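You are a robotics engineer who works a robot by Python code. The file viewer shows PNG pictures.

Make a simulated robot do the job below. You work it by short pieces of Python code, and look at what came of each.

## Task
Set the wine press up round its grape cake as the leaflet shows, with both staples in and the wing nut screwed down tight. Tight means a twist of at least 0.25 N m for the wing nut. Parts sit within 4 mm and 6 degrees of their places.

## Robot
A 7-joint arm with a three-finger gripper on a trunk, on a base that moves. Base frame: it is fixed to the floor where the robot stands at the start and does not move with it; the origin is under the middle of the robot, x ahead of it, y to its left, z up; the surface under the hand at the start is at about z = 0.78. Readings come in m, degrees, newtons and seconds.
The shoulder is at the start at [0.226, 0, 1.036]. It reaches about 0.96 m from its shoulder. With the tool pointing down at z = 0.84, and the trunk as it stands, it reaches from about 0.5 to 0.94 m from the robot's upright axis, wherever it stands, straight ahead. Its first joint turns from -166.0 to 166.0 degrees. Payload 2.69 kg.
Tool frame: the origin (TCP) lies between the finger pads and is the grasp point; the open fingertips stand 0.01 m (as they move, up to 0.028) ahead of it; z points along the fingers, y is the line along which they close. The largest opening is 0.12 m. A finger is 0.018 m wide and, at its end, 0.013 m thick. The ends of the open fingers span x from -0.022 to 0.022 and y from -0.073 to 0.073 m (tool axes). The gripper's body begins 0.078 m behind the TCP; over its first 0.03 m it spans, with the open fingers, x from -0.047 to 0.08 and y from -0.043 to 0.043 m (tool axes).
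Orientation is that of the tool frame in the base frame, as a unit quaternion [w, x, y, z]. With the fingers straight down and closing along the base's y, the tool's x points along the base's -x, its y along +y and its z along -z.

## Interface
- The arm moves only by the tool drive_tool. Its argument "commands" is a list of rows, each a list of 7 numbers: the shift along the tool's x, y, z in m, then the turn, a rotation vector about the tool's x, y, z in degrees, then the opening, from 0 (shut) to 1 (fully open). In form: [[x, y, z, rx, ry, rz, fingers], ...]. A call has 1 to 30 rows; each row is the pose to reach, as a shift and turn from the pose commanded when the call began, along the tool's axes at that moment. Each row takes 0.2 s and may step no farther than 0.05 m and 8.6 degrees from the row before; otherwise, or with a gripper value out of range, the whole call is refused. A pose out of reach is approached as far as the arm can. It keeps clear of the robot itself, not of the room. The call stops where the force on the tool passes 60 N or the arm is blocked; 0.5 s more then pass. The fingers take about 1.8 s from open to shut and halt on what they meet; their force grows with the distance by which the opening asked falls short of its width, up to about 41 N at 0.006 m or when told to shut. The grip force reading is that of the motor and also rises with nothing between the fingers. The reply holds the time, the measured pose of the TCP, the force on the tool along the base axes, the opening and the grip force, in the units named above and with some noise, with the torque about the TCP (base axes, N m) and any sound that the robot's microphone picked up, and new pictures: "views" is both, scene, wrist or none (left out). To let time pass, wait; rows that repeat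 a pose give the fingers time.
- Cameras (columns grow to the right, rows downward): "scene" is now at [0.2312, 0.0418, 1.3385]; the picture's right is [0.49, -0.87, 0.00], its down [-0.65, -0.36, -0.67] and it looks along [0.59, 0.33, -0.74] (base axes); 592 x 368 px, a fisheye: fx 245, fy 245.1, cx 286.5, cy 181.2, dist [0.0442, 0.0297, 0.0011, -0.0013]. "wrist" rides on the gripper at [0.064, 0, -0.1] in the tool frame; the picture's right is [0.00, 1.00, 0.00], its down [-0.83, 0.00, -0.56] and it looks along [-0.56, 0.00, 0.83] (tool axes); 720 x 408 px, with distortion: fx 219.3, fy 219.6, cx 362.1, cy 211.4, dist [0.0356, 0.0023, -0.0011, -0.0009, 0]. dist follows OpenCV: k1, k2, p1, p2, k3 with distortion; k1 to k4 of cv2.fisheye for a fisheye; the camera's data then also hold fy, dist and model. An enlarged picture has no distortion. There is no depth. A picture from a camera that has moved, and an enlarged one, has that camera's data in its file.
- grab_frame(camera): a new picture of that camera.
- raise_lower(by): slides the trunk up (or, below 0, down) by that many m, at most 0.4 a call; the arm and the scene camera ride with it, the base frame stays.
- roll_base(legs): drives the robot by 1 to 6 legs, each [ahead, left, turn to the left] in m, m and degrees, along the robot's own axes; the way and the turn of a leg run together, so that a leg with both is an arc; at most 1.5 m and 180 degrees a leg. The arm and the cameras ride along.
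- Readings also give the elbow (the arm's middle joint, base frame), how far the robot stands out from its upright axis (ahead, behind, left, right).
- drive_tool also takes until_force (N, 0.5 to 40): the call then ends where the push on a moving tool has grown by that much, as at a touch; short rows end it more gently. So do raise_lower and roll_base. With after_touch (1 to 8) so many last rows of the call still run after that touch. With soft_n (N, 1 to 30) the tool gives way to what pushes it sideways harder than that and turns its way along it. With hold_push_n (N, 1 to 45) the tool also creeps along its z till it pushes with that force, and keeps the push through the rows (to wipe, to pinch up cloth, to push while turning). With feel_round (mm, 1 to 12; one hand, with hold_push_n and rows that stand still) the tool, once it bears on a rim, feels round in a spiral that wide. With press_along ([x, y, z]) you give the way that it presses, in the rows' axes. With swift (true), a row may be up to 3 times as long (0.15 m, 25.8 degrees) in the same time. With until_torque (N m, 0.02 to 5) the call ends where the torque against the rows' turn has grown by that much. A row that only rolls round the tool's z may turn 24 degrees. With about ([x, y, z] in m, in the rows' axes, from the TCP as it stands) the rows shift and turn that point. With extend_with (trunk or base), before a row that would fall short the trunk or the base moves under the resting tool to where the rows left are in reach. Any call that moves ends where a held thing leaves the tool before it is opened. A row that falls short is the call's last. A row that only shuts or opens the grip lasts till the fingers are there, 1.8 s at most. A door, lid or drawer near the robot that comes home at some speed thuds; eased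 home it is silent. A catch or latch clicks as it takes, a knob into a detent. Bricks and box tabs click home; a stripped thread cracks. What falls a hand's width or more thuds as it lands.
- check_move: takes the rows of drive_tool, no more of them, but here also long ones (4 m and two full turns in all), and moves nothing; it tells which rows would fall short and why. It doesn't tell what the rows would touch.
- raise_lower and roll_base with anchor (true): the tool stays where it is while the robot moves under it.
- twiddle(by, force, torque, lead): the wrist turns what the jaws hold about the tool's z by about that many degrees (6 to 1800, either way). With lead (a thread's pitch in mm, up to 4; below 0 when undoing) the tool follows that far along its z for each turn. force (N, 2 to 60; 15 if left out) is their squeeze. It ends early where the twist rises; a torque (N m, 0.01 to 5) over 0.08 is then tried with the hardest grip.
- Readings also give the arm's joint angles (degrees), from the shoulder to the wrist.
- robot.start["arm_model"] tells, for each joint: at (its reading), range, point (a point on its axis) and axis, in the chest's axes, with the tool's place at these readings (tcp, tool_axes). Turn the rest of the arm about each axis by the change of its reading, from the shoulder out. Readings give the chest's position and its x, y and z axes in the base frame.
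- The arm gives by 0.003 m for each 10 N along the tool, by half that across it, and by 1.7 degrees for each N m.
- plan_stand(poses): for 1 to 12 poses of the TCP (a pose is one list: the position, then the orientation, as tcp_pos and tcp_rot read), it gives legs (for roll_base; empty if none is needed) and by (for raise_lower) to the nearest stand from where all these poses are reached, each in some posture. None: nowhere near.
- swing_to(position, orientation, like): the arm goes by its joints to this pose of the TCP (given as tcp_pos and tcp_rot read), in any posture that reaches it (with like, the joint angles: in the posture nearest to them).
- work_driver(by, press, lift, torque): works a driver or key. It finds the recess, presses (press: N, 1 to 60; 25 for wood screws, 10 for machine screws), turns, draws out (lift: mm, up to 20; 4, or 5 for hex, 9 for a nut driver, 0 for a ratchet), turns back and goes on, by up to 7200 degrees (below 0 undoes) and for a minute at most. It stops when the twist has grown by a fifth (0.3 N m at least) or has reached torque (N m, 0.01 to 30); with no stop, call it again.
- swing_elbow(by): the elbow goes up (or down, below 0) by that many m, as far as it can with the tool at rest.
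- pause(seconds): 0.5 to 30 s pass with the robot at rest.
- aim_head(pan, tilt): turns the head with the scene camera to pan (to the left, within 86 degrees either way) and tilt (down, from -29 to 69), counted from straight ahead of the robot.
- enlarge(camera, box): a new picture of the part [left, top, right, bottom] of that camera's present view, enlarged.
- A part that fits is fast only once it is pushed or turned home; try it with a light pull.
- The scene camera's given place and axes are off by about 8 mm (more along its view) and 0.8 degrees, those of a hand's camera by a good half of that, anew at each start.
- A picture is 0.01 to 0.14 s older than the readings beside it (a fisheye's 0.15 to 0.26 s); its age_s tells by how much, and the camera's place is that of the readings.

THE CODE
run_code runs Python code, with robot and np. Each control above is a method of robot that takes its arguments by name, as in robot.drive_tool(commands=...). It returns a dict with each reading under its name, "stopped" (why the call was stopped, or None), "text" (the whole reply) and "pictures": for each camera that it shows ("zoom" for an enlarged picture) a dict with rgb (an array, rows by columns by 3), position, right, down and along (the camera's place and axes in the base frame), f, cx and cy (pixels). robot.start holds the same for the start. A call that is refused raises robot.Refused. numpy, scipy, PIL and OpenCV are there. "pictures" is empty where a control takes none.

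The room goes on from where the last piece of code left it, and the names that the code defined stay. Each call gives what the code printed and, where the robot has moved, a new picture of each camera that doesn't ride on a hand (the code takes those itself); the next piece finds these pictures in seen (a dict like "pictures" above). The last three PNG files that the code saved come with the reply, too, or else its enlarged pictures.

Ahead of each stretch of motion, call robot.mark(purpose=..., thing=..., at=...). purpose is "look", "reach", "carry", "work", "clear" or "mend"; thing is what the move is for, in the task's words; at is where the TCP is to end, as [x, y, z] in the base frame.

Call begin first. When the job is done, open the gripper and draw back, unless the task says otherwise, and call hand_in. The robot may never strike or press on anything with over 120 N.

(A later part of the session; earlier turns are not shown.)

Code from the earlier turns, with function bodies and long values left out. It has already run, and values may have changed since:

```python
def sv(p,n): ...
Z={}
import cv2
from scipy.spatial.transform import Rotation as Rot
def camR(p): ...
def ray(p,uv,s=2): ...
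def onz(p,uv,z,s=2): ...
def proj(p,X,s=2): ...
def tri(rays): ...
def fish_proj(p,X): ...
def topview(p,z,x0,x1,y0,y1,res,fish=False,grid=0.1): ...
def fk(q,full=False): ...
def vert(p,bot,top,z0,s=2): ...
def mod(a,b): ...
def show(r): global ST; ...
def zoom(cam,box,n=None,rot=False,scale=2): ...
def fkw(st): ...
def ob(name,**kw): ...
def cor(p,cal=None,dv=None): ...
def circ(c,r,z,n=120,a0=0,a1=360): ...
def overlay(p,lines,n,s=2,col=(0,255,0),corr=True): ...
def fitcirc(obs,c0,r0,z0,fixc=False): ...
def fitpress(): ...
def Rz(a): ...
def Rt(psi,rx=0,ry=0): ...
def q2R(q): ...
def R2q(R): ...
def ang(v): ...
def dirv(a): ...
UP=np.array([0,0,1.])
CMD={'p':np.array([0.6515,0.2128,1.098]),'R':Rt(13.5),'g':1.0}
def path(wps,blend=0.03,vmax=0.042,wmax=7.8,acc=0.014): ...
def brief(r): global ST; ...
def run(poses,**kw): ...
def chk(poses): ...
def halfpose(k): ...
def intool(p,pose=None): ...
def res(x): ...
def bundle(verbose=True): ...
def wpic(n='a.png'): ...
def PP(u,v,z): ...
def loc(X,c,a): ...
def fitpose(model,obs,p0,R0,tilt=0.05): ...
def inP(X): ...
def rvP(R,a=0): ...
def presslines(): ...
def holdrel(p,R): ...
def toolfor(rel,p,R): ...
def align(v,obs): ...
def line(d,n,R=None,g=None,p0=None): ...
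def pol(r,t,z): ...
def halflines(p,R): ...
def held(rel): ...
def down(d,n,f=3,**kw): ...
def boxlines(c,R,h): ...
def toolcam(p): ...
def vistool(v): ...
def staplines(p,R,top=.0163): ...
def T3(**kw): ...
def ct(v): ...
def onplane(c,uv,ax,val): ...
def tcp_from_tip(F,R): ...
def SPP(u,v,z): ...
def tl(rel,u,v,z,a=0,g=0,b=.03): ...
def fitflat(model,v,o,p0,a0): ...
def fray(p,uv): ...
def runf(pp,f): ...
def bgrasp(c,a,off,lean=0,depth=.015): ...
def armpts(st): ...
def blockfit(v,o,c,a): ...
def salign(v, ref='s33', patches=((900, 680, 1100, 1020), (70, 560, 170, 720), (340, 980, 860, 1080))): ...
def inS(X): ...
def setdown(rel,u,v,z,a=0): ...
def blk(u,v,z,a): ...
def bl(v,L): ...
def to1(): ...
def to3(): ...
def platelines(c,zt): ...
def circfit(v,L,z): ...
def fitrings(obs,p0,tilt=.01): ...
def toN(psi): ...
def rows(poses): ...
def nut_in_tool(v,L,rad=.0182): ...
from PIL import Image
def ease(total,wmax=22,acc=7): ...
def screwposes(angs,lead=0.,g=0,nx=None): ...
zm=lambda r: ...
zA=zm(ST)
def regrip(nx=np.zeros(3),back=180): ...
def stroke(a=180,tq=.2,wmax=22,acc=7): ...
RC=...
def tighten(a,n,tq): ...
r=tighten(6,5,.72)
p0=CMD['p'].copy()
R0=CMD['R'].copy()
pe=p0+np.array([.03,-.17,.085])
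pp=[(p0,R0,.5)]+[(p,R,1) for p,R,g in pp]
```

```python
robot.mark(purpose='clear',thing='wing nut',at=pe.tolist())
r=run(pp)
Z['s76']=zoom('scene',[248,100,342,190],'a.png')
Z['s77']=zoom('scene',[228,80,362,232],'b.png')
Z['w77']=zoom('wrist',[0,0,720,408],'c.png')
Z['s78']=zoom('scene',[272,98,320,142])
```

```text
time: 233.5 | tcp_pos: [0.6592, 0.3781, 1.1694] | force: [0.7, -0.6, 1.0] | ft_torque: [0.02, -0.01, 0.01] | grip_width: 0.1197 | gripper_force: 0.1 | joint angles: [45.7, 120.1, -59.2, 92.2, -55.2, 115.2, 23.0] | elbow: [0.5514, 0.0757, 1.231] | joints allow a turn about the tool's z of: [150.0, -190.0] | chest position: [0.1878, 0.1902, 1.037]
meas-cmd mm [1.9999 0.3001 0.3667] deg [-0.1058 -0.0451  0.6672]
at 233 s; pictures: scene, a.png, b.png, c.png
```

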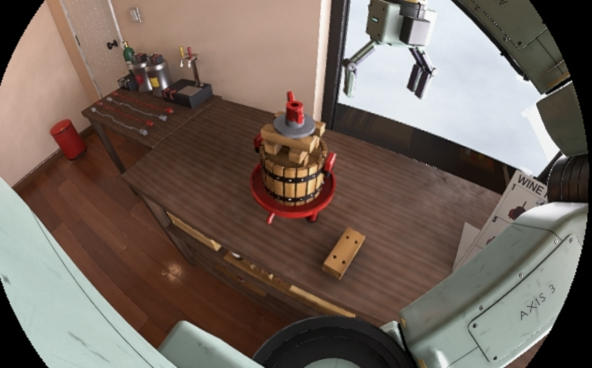

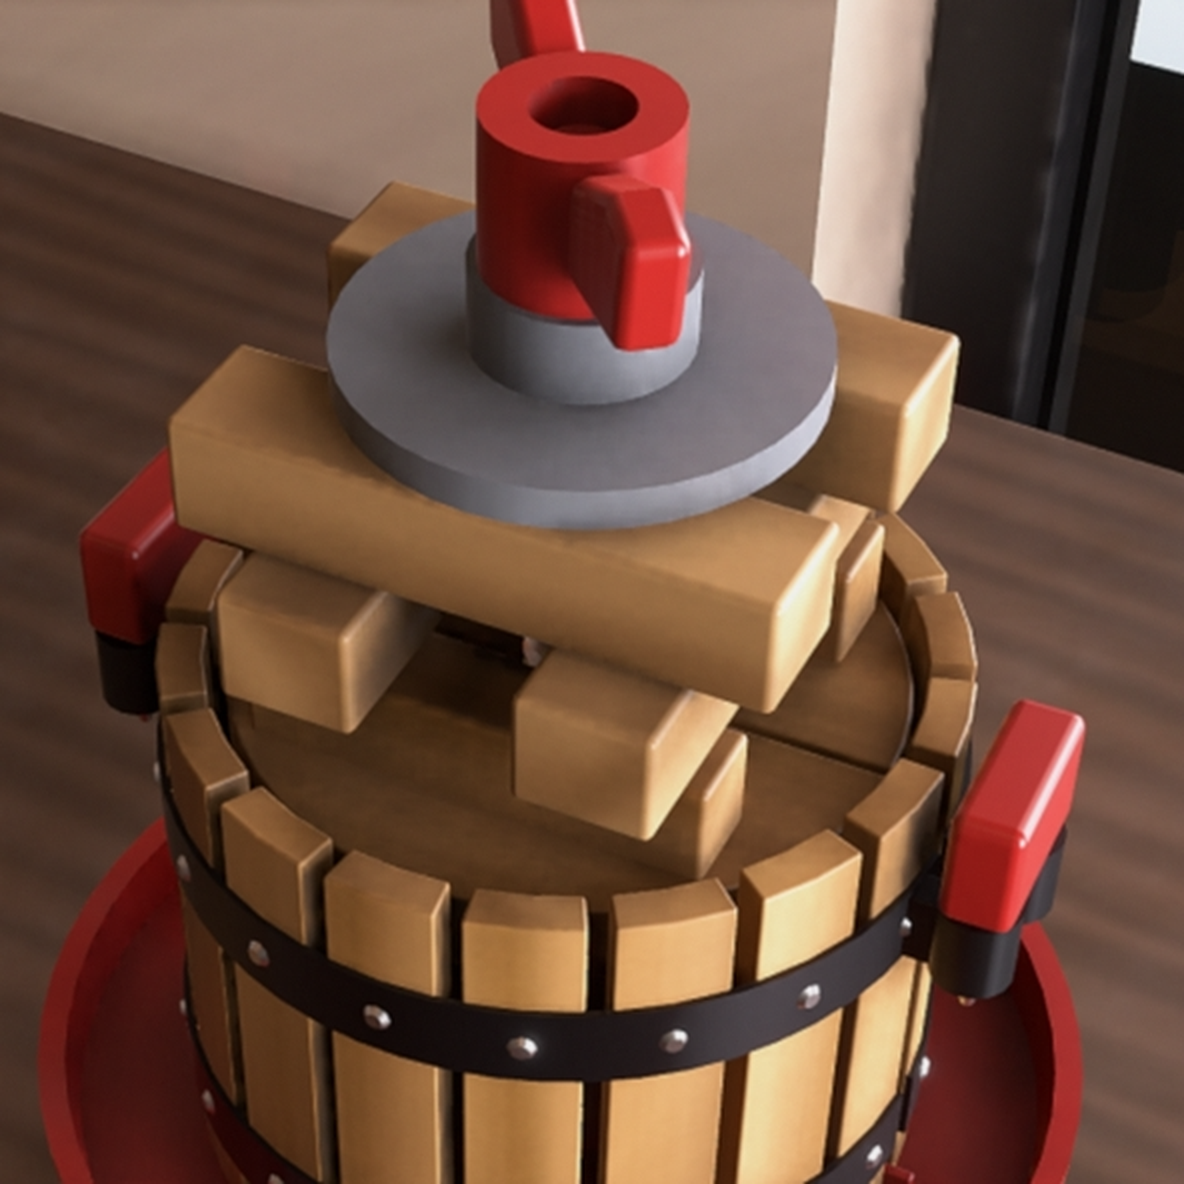

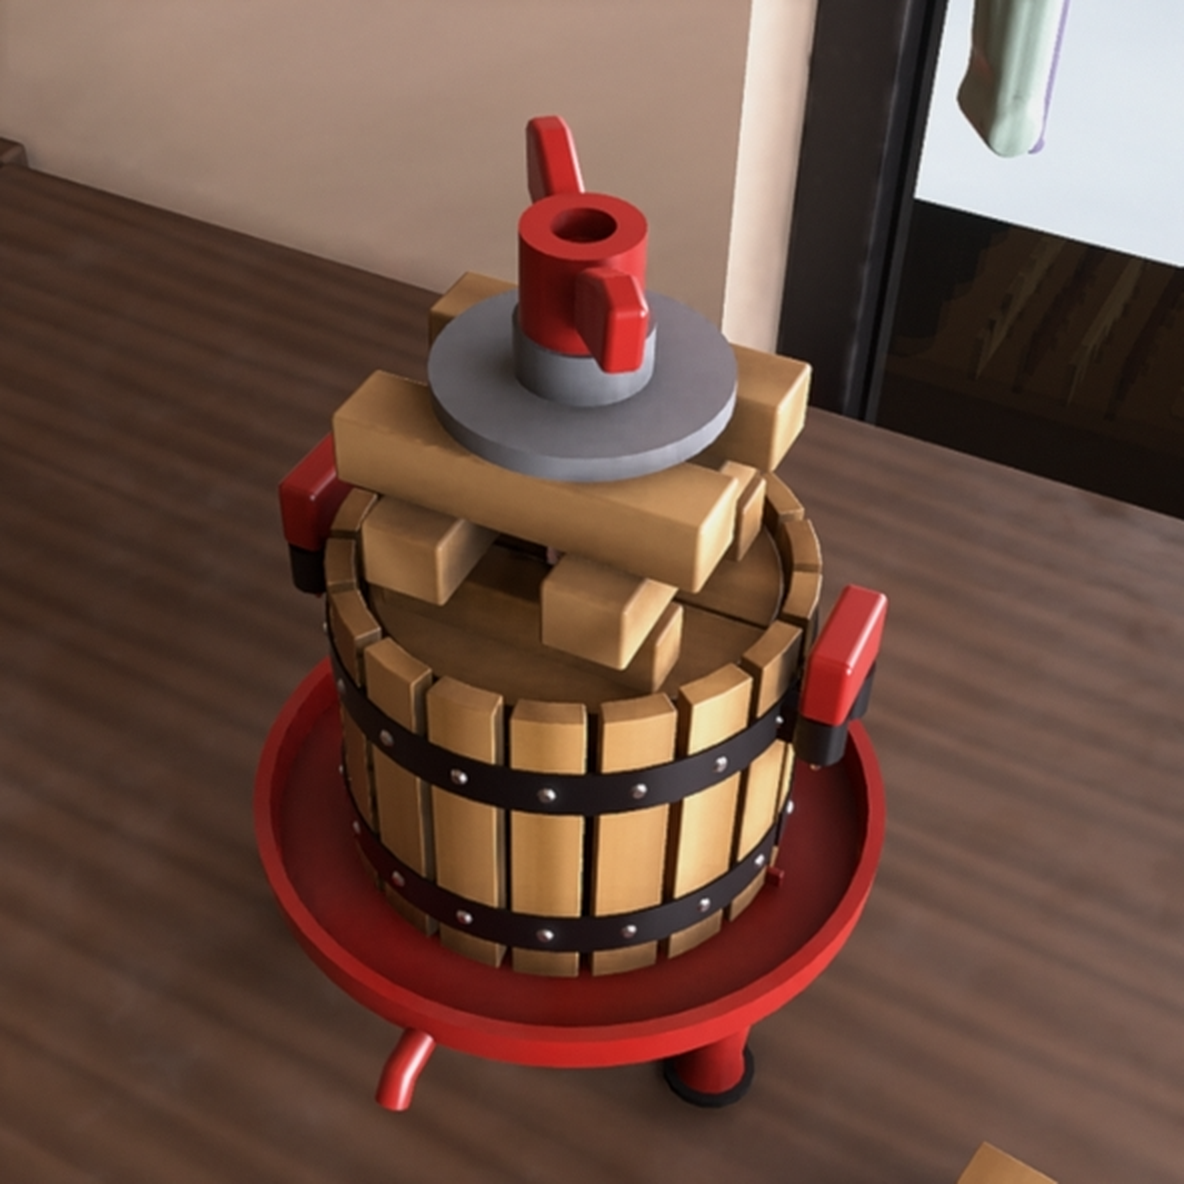

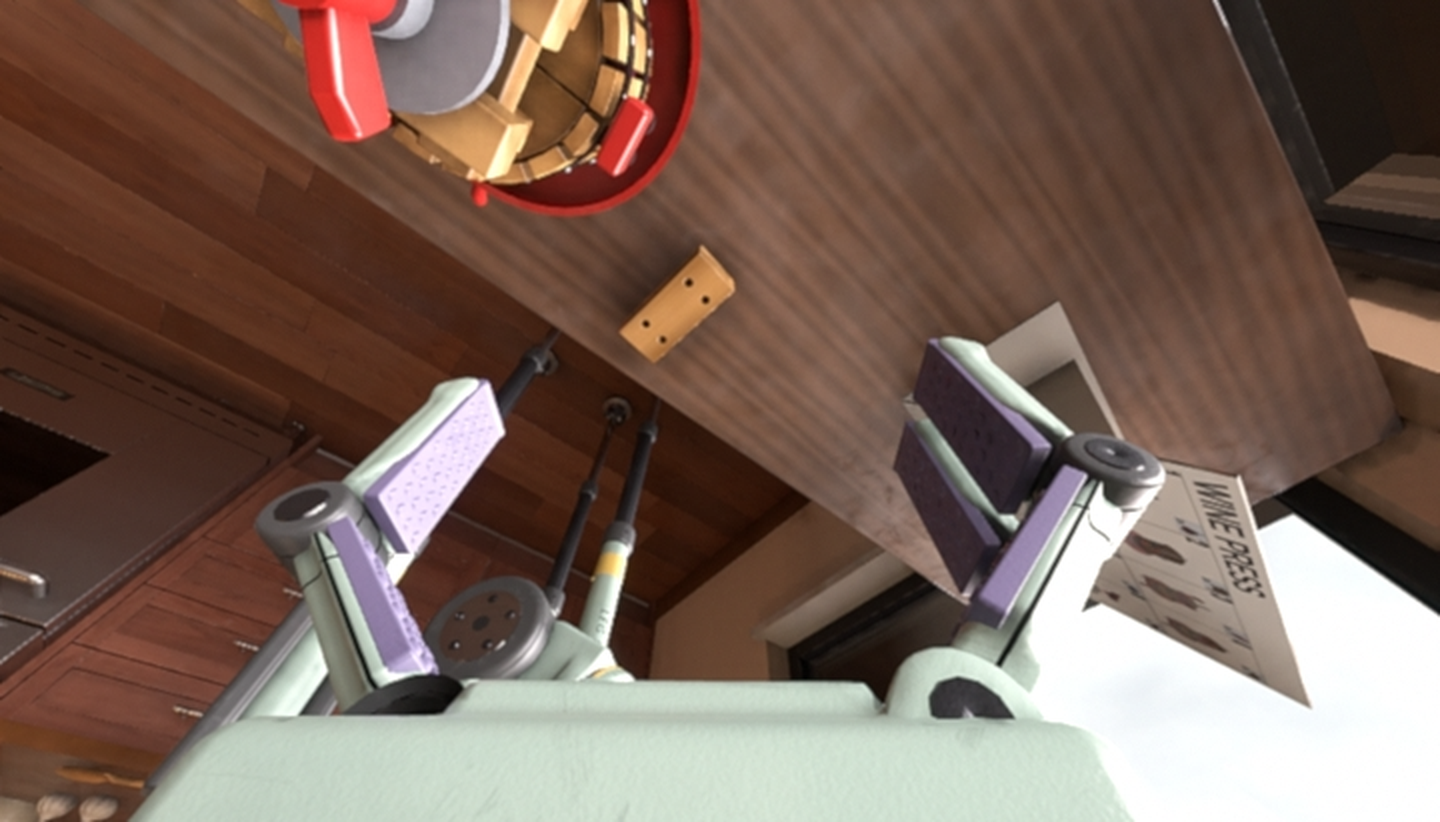

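```python
g=lambda k: cv2.resize(cv2.cvtColor(Z[k]['rgb'],cv2.COLOR_RGB2GRAY),None,fx=2,fy=2,interpolation=cv2.INTER_CUBIC).astype(np.float32)
def shf(a,b,bx):
    x0,y0,x1,y1=bx;m=cv2.matchTemplate(g(b)[y0-20:y1+20,x0-20:x1+20],g(a)[y0:y1,x0:x1],cv2.TM_CCOEFF_NORMED);_,sc,_,l=cv2.minMaxLoc(m);return (l[0]-20,l[1]-20,round(sc,2))
for n,bx in dict(basket=(340,980,860,1080),stapleR=(930,690,1100,1010),stapleL=(70,480,165,720),topL=(160,335,300,540),topR=(740,500,850,720),far=(850,320,970,520),low1=(210,590,400,740),low2=(510,680,700,850),plate=(320,380,840,530)).items(): print(n,shf('s61','s76',bx))
print('wing near',shf('s75','s78',(630,490,715,690)),'wing far',shf('s75','s78',(420,35,560,150)),'block',shf('s75','s78',(1000,620,1140,900)))
Image.fromarray(Z['s78']['rgb']).resize((1184,1184),Image.LANCZOS).save('a.png')
```

```text
basket (0, 4, 1.0)
stapleR (-1, 5, 0.99)
stapleL (1, 4, 0.99)
topL (0, 5, 0.95)
topR (-2, 6, 0.99)
far (-2, 6, 0.99)
low1 (0, 4, 0.99)
low2 (-1, 5, 0.99)
plate (-1, 5, 0.97)
wing near (-7, 0, 0.99) wing far (1, -1, 0.96) block (-2, 0, 1.0)
at 233 s; pictures: a.png
```

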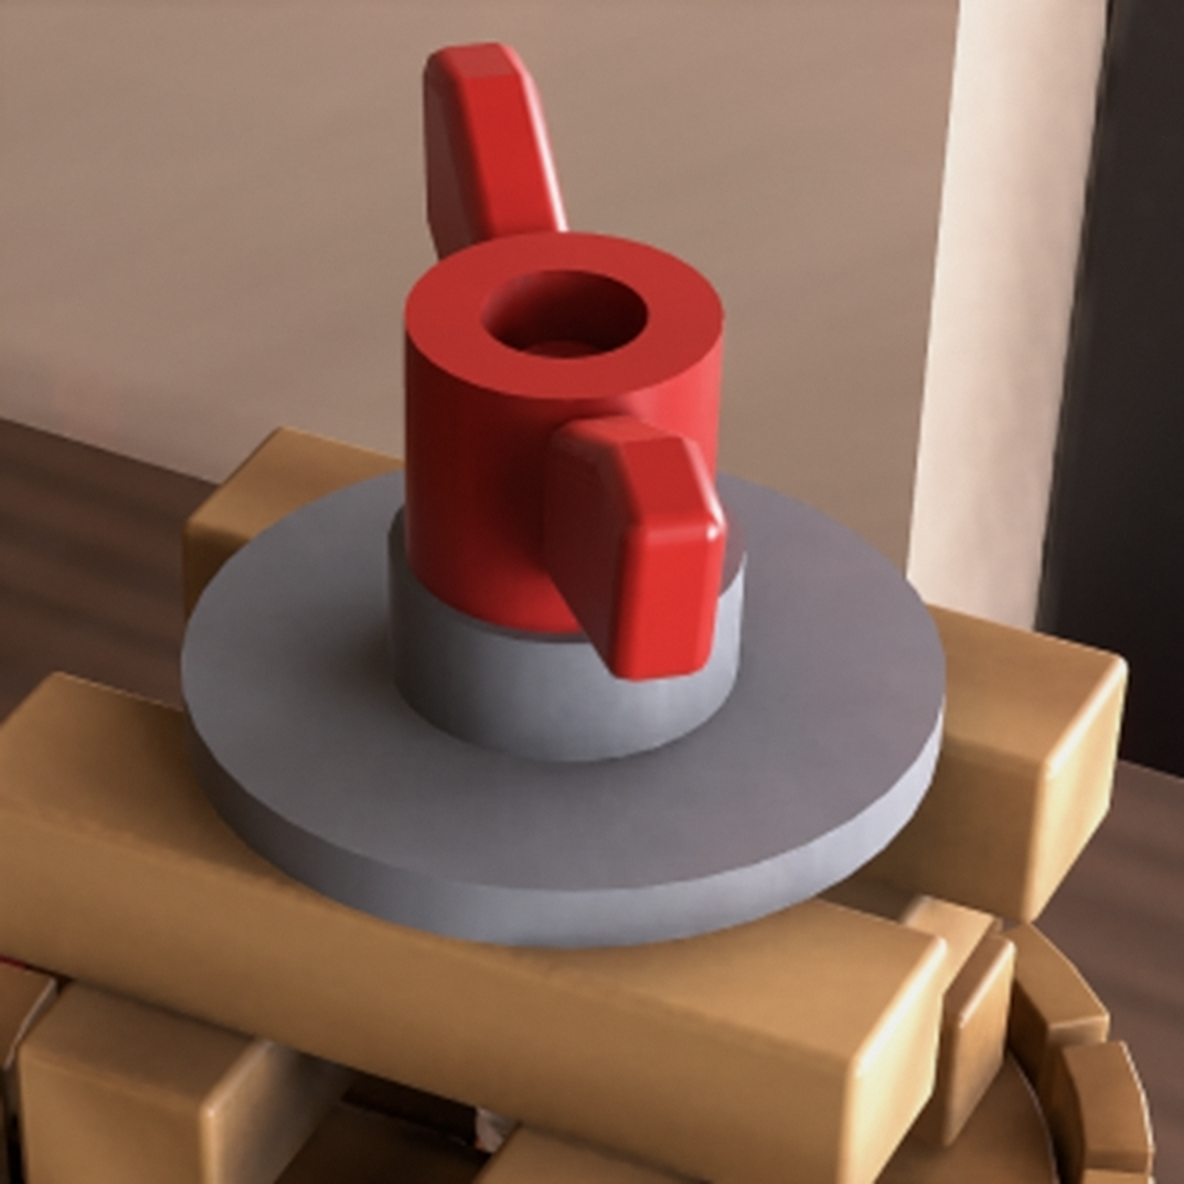

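Request:
hand_in()

```text
Handed in.
```

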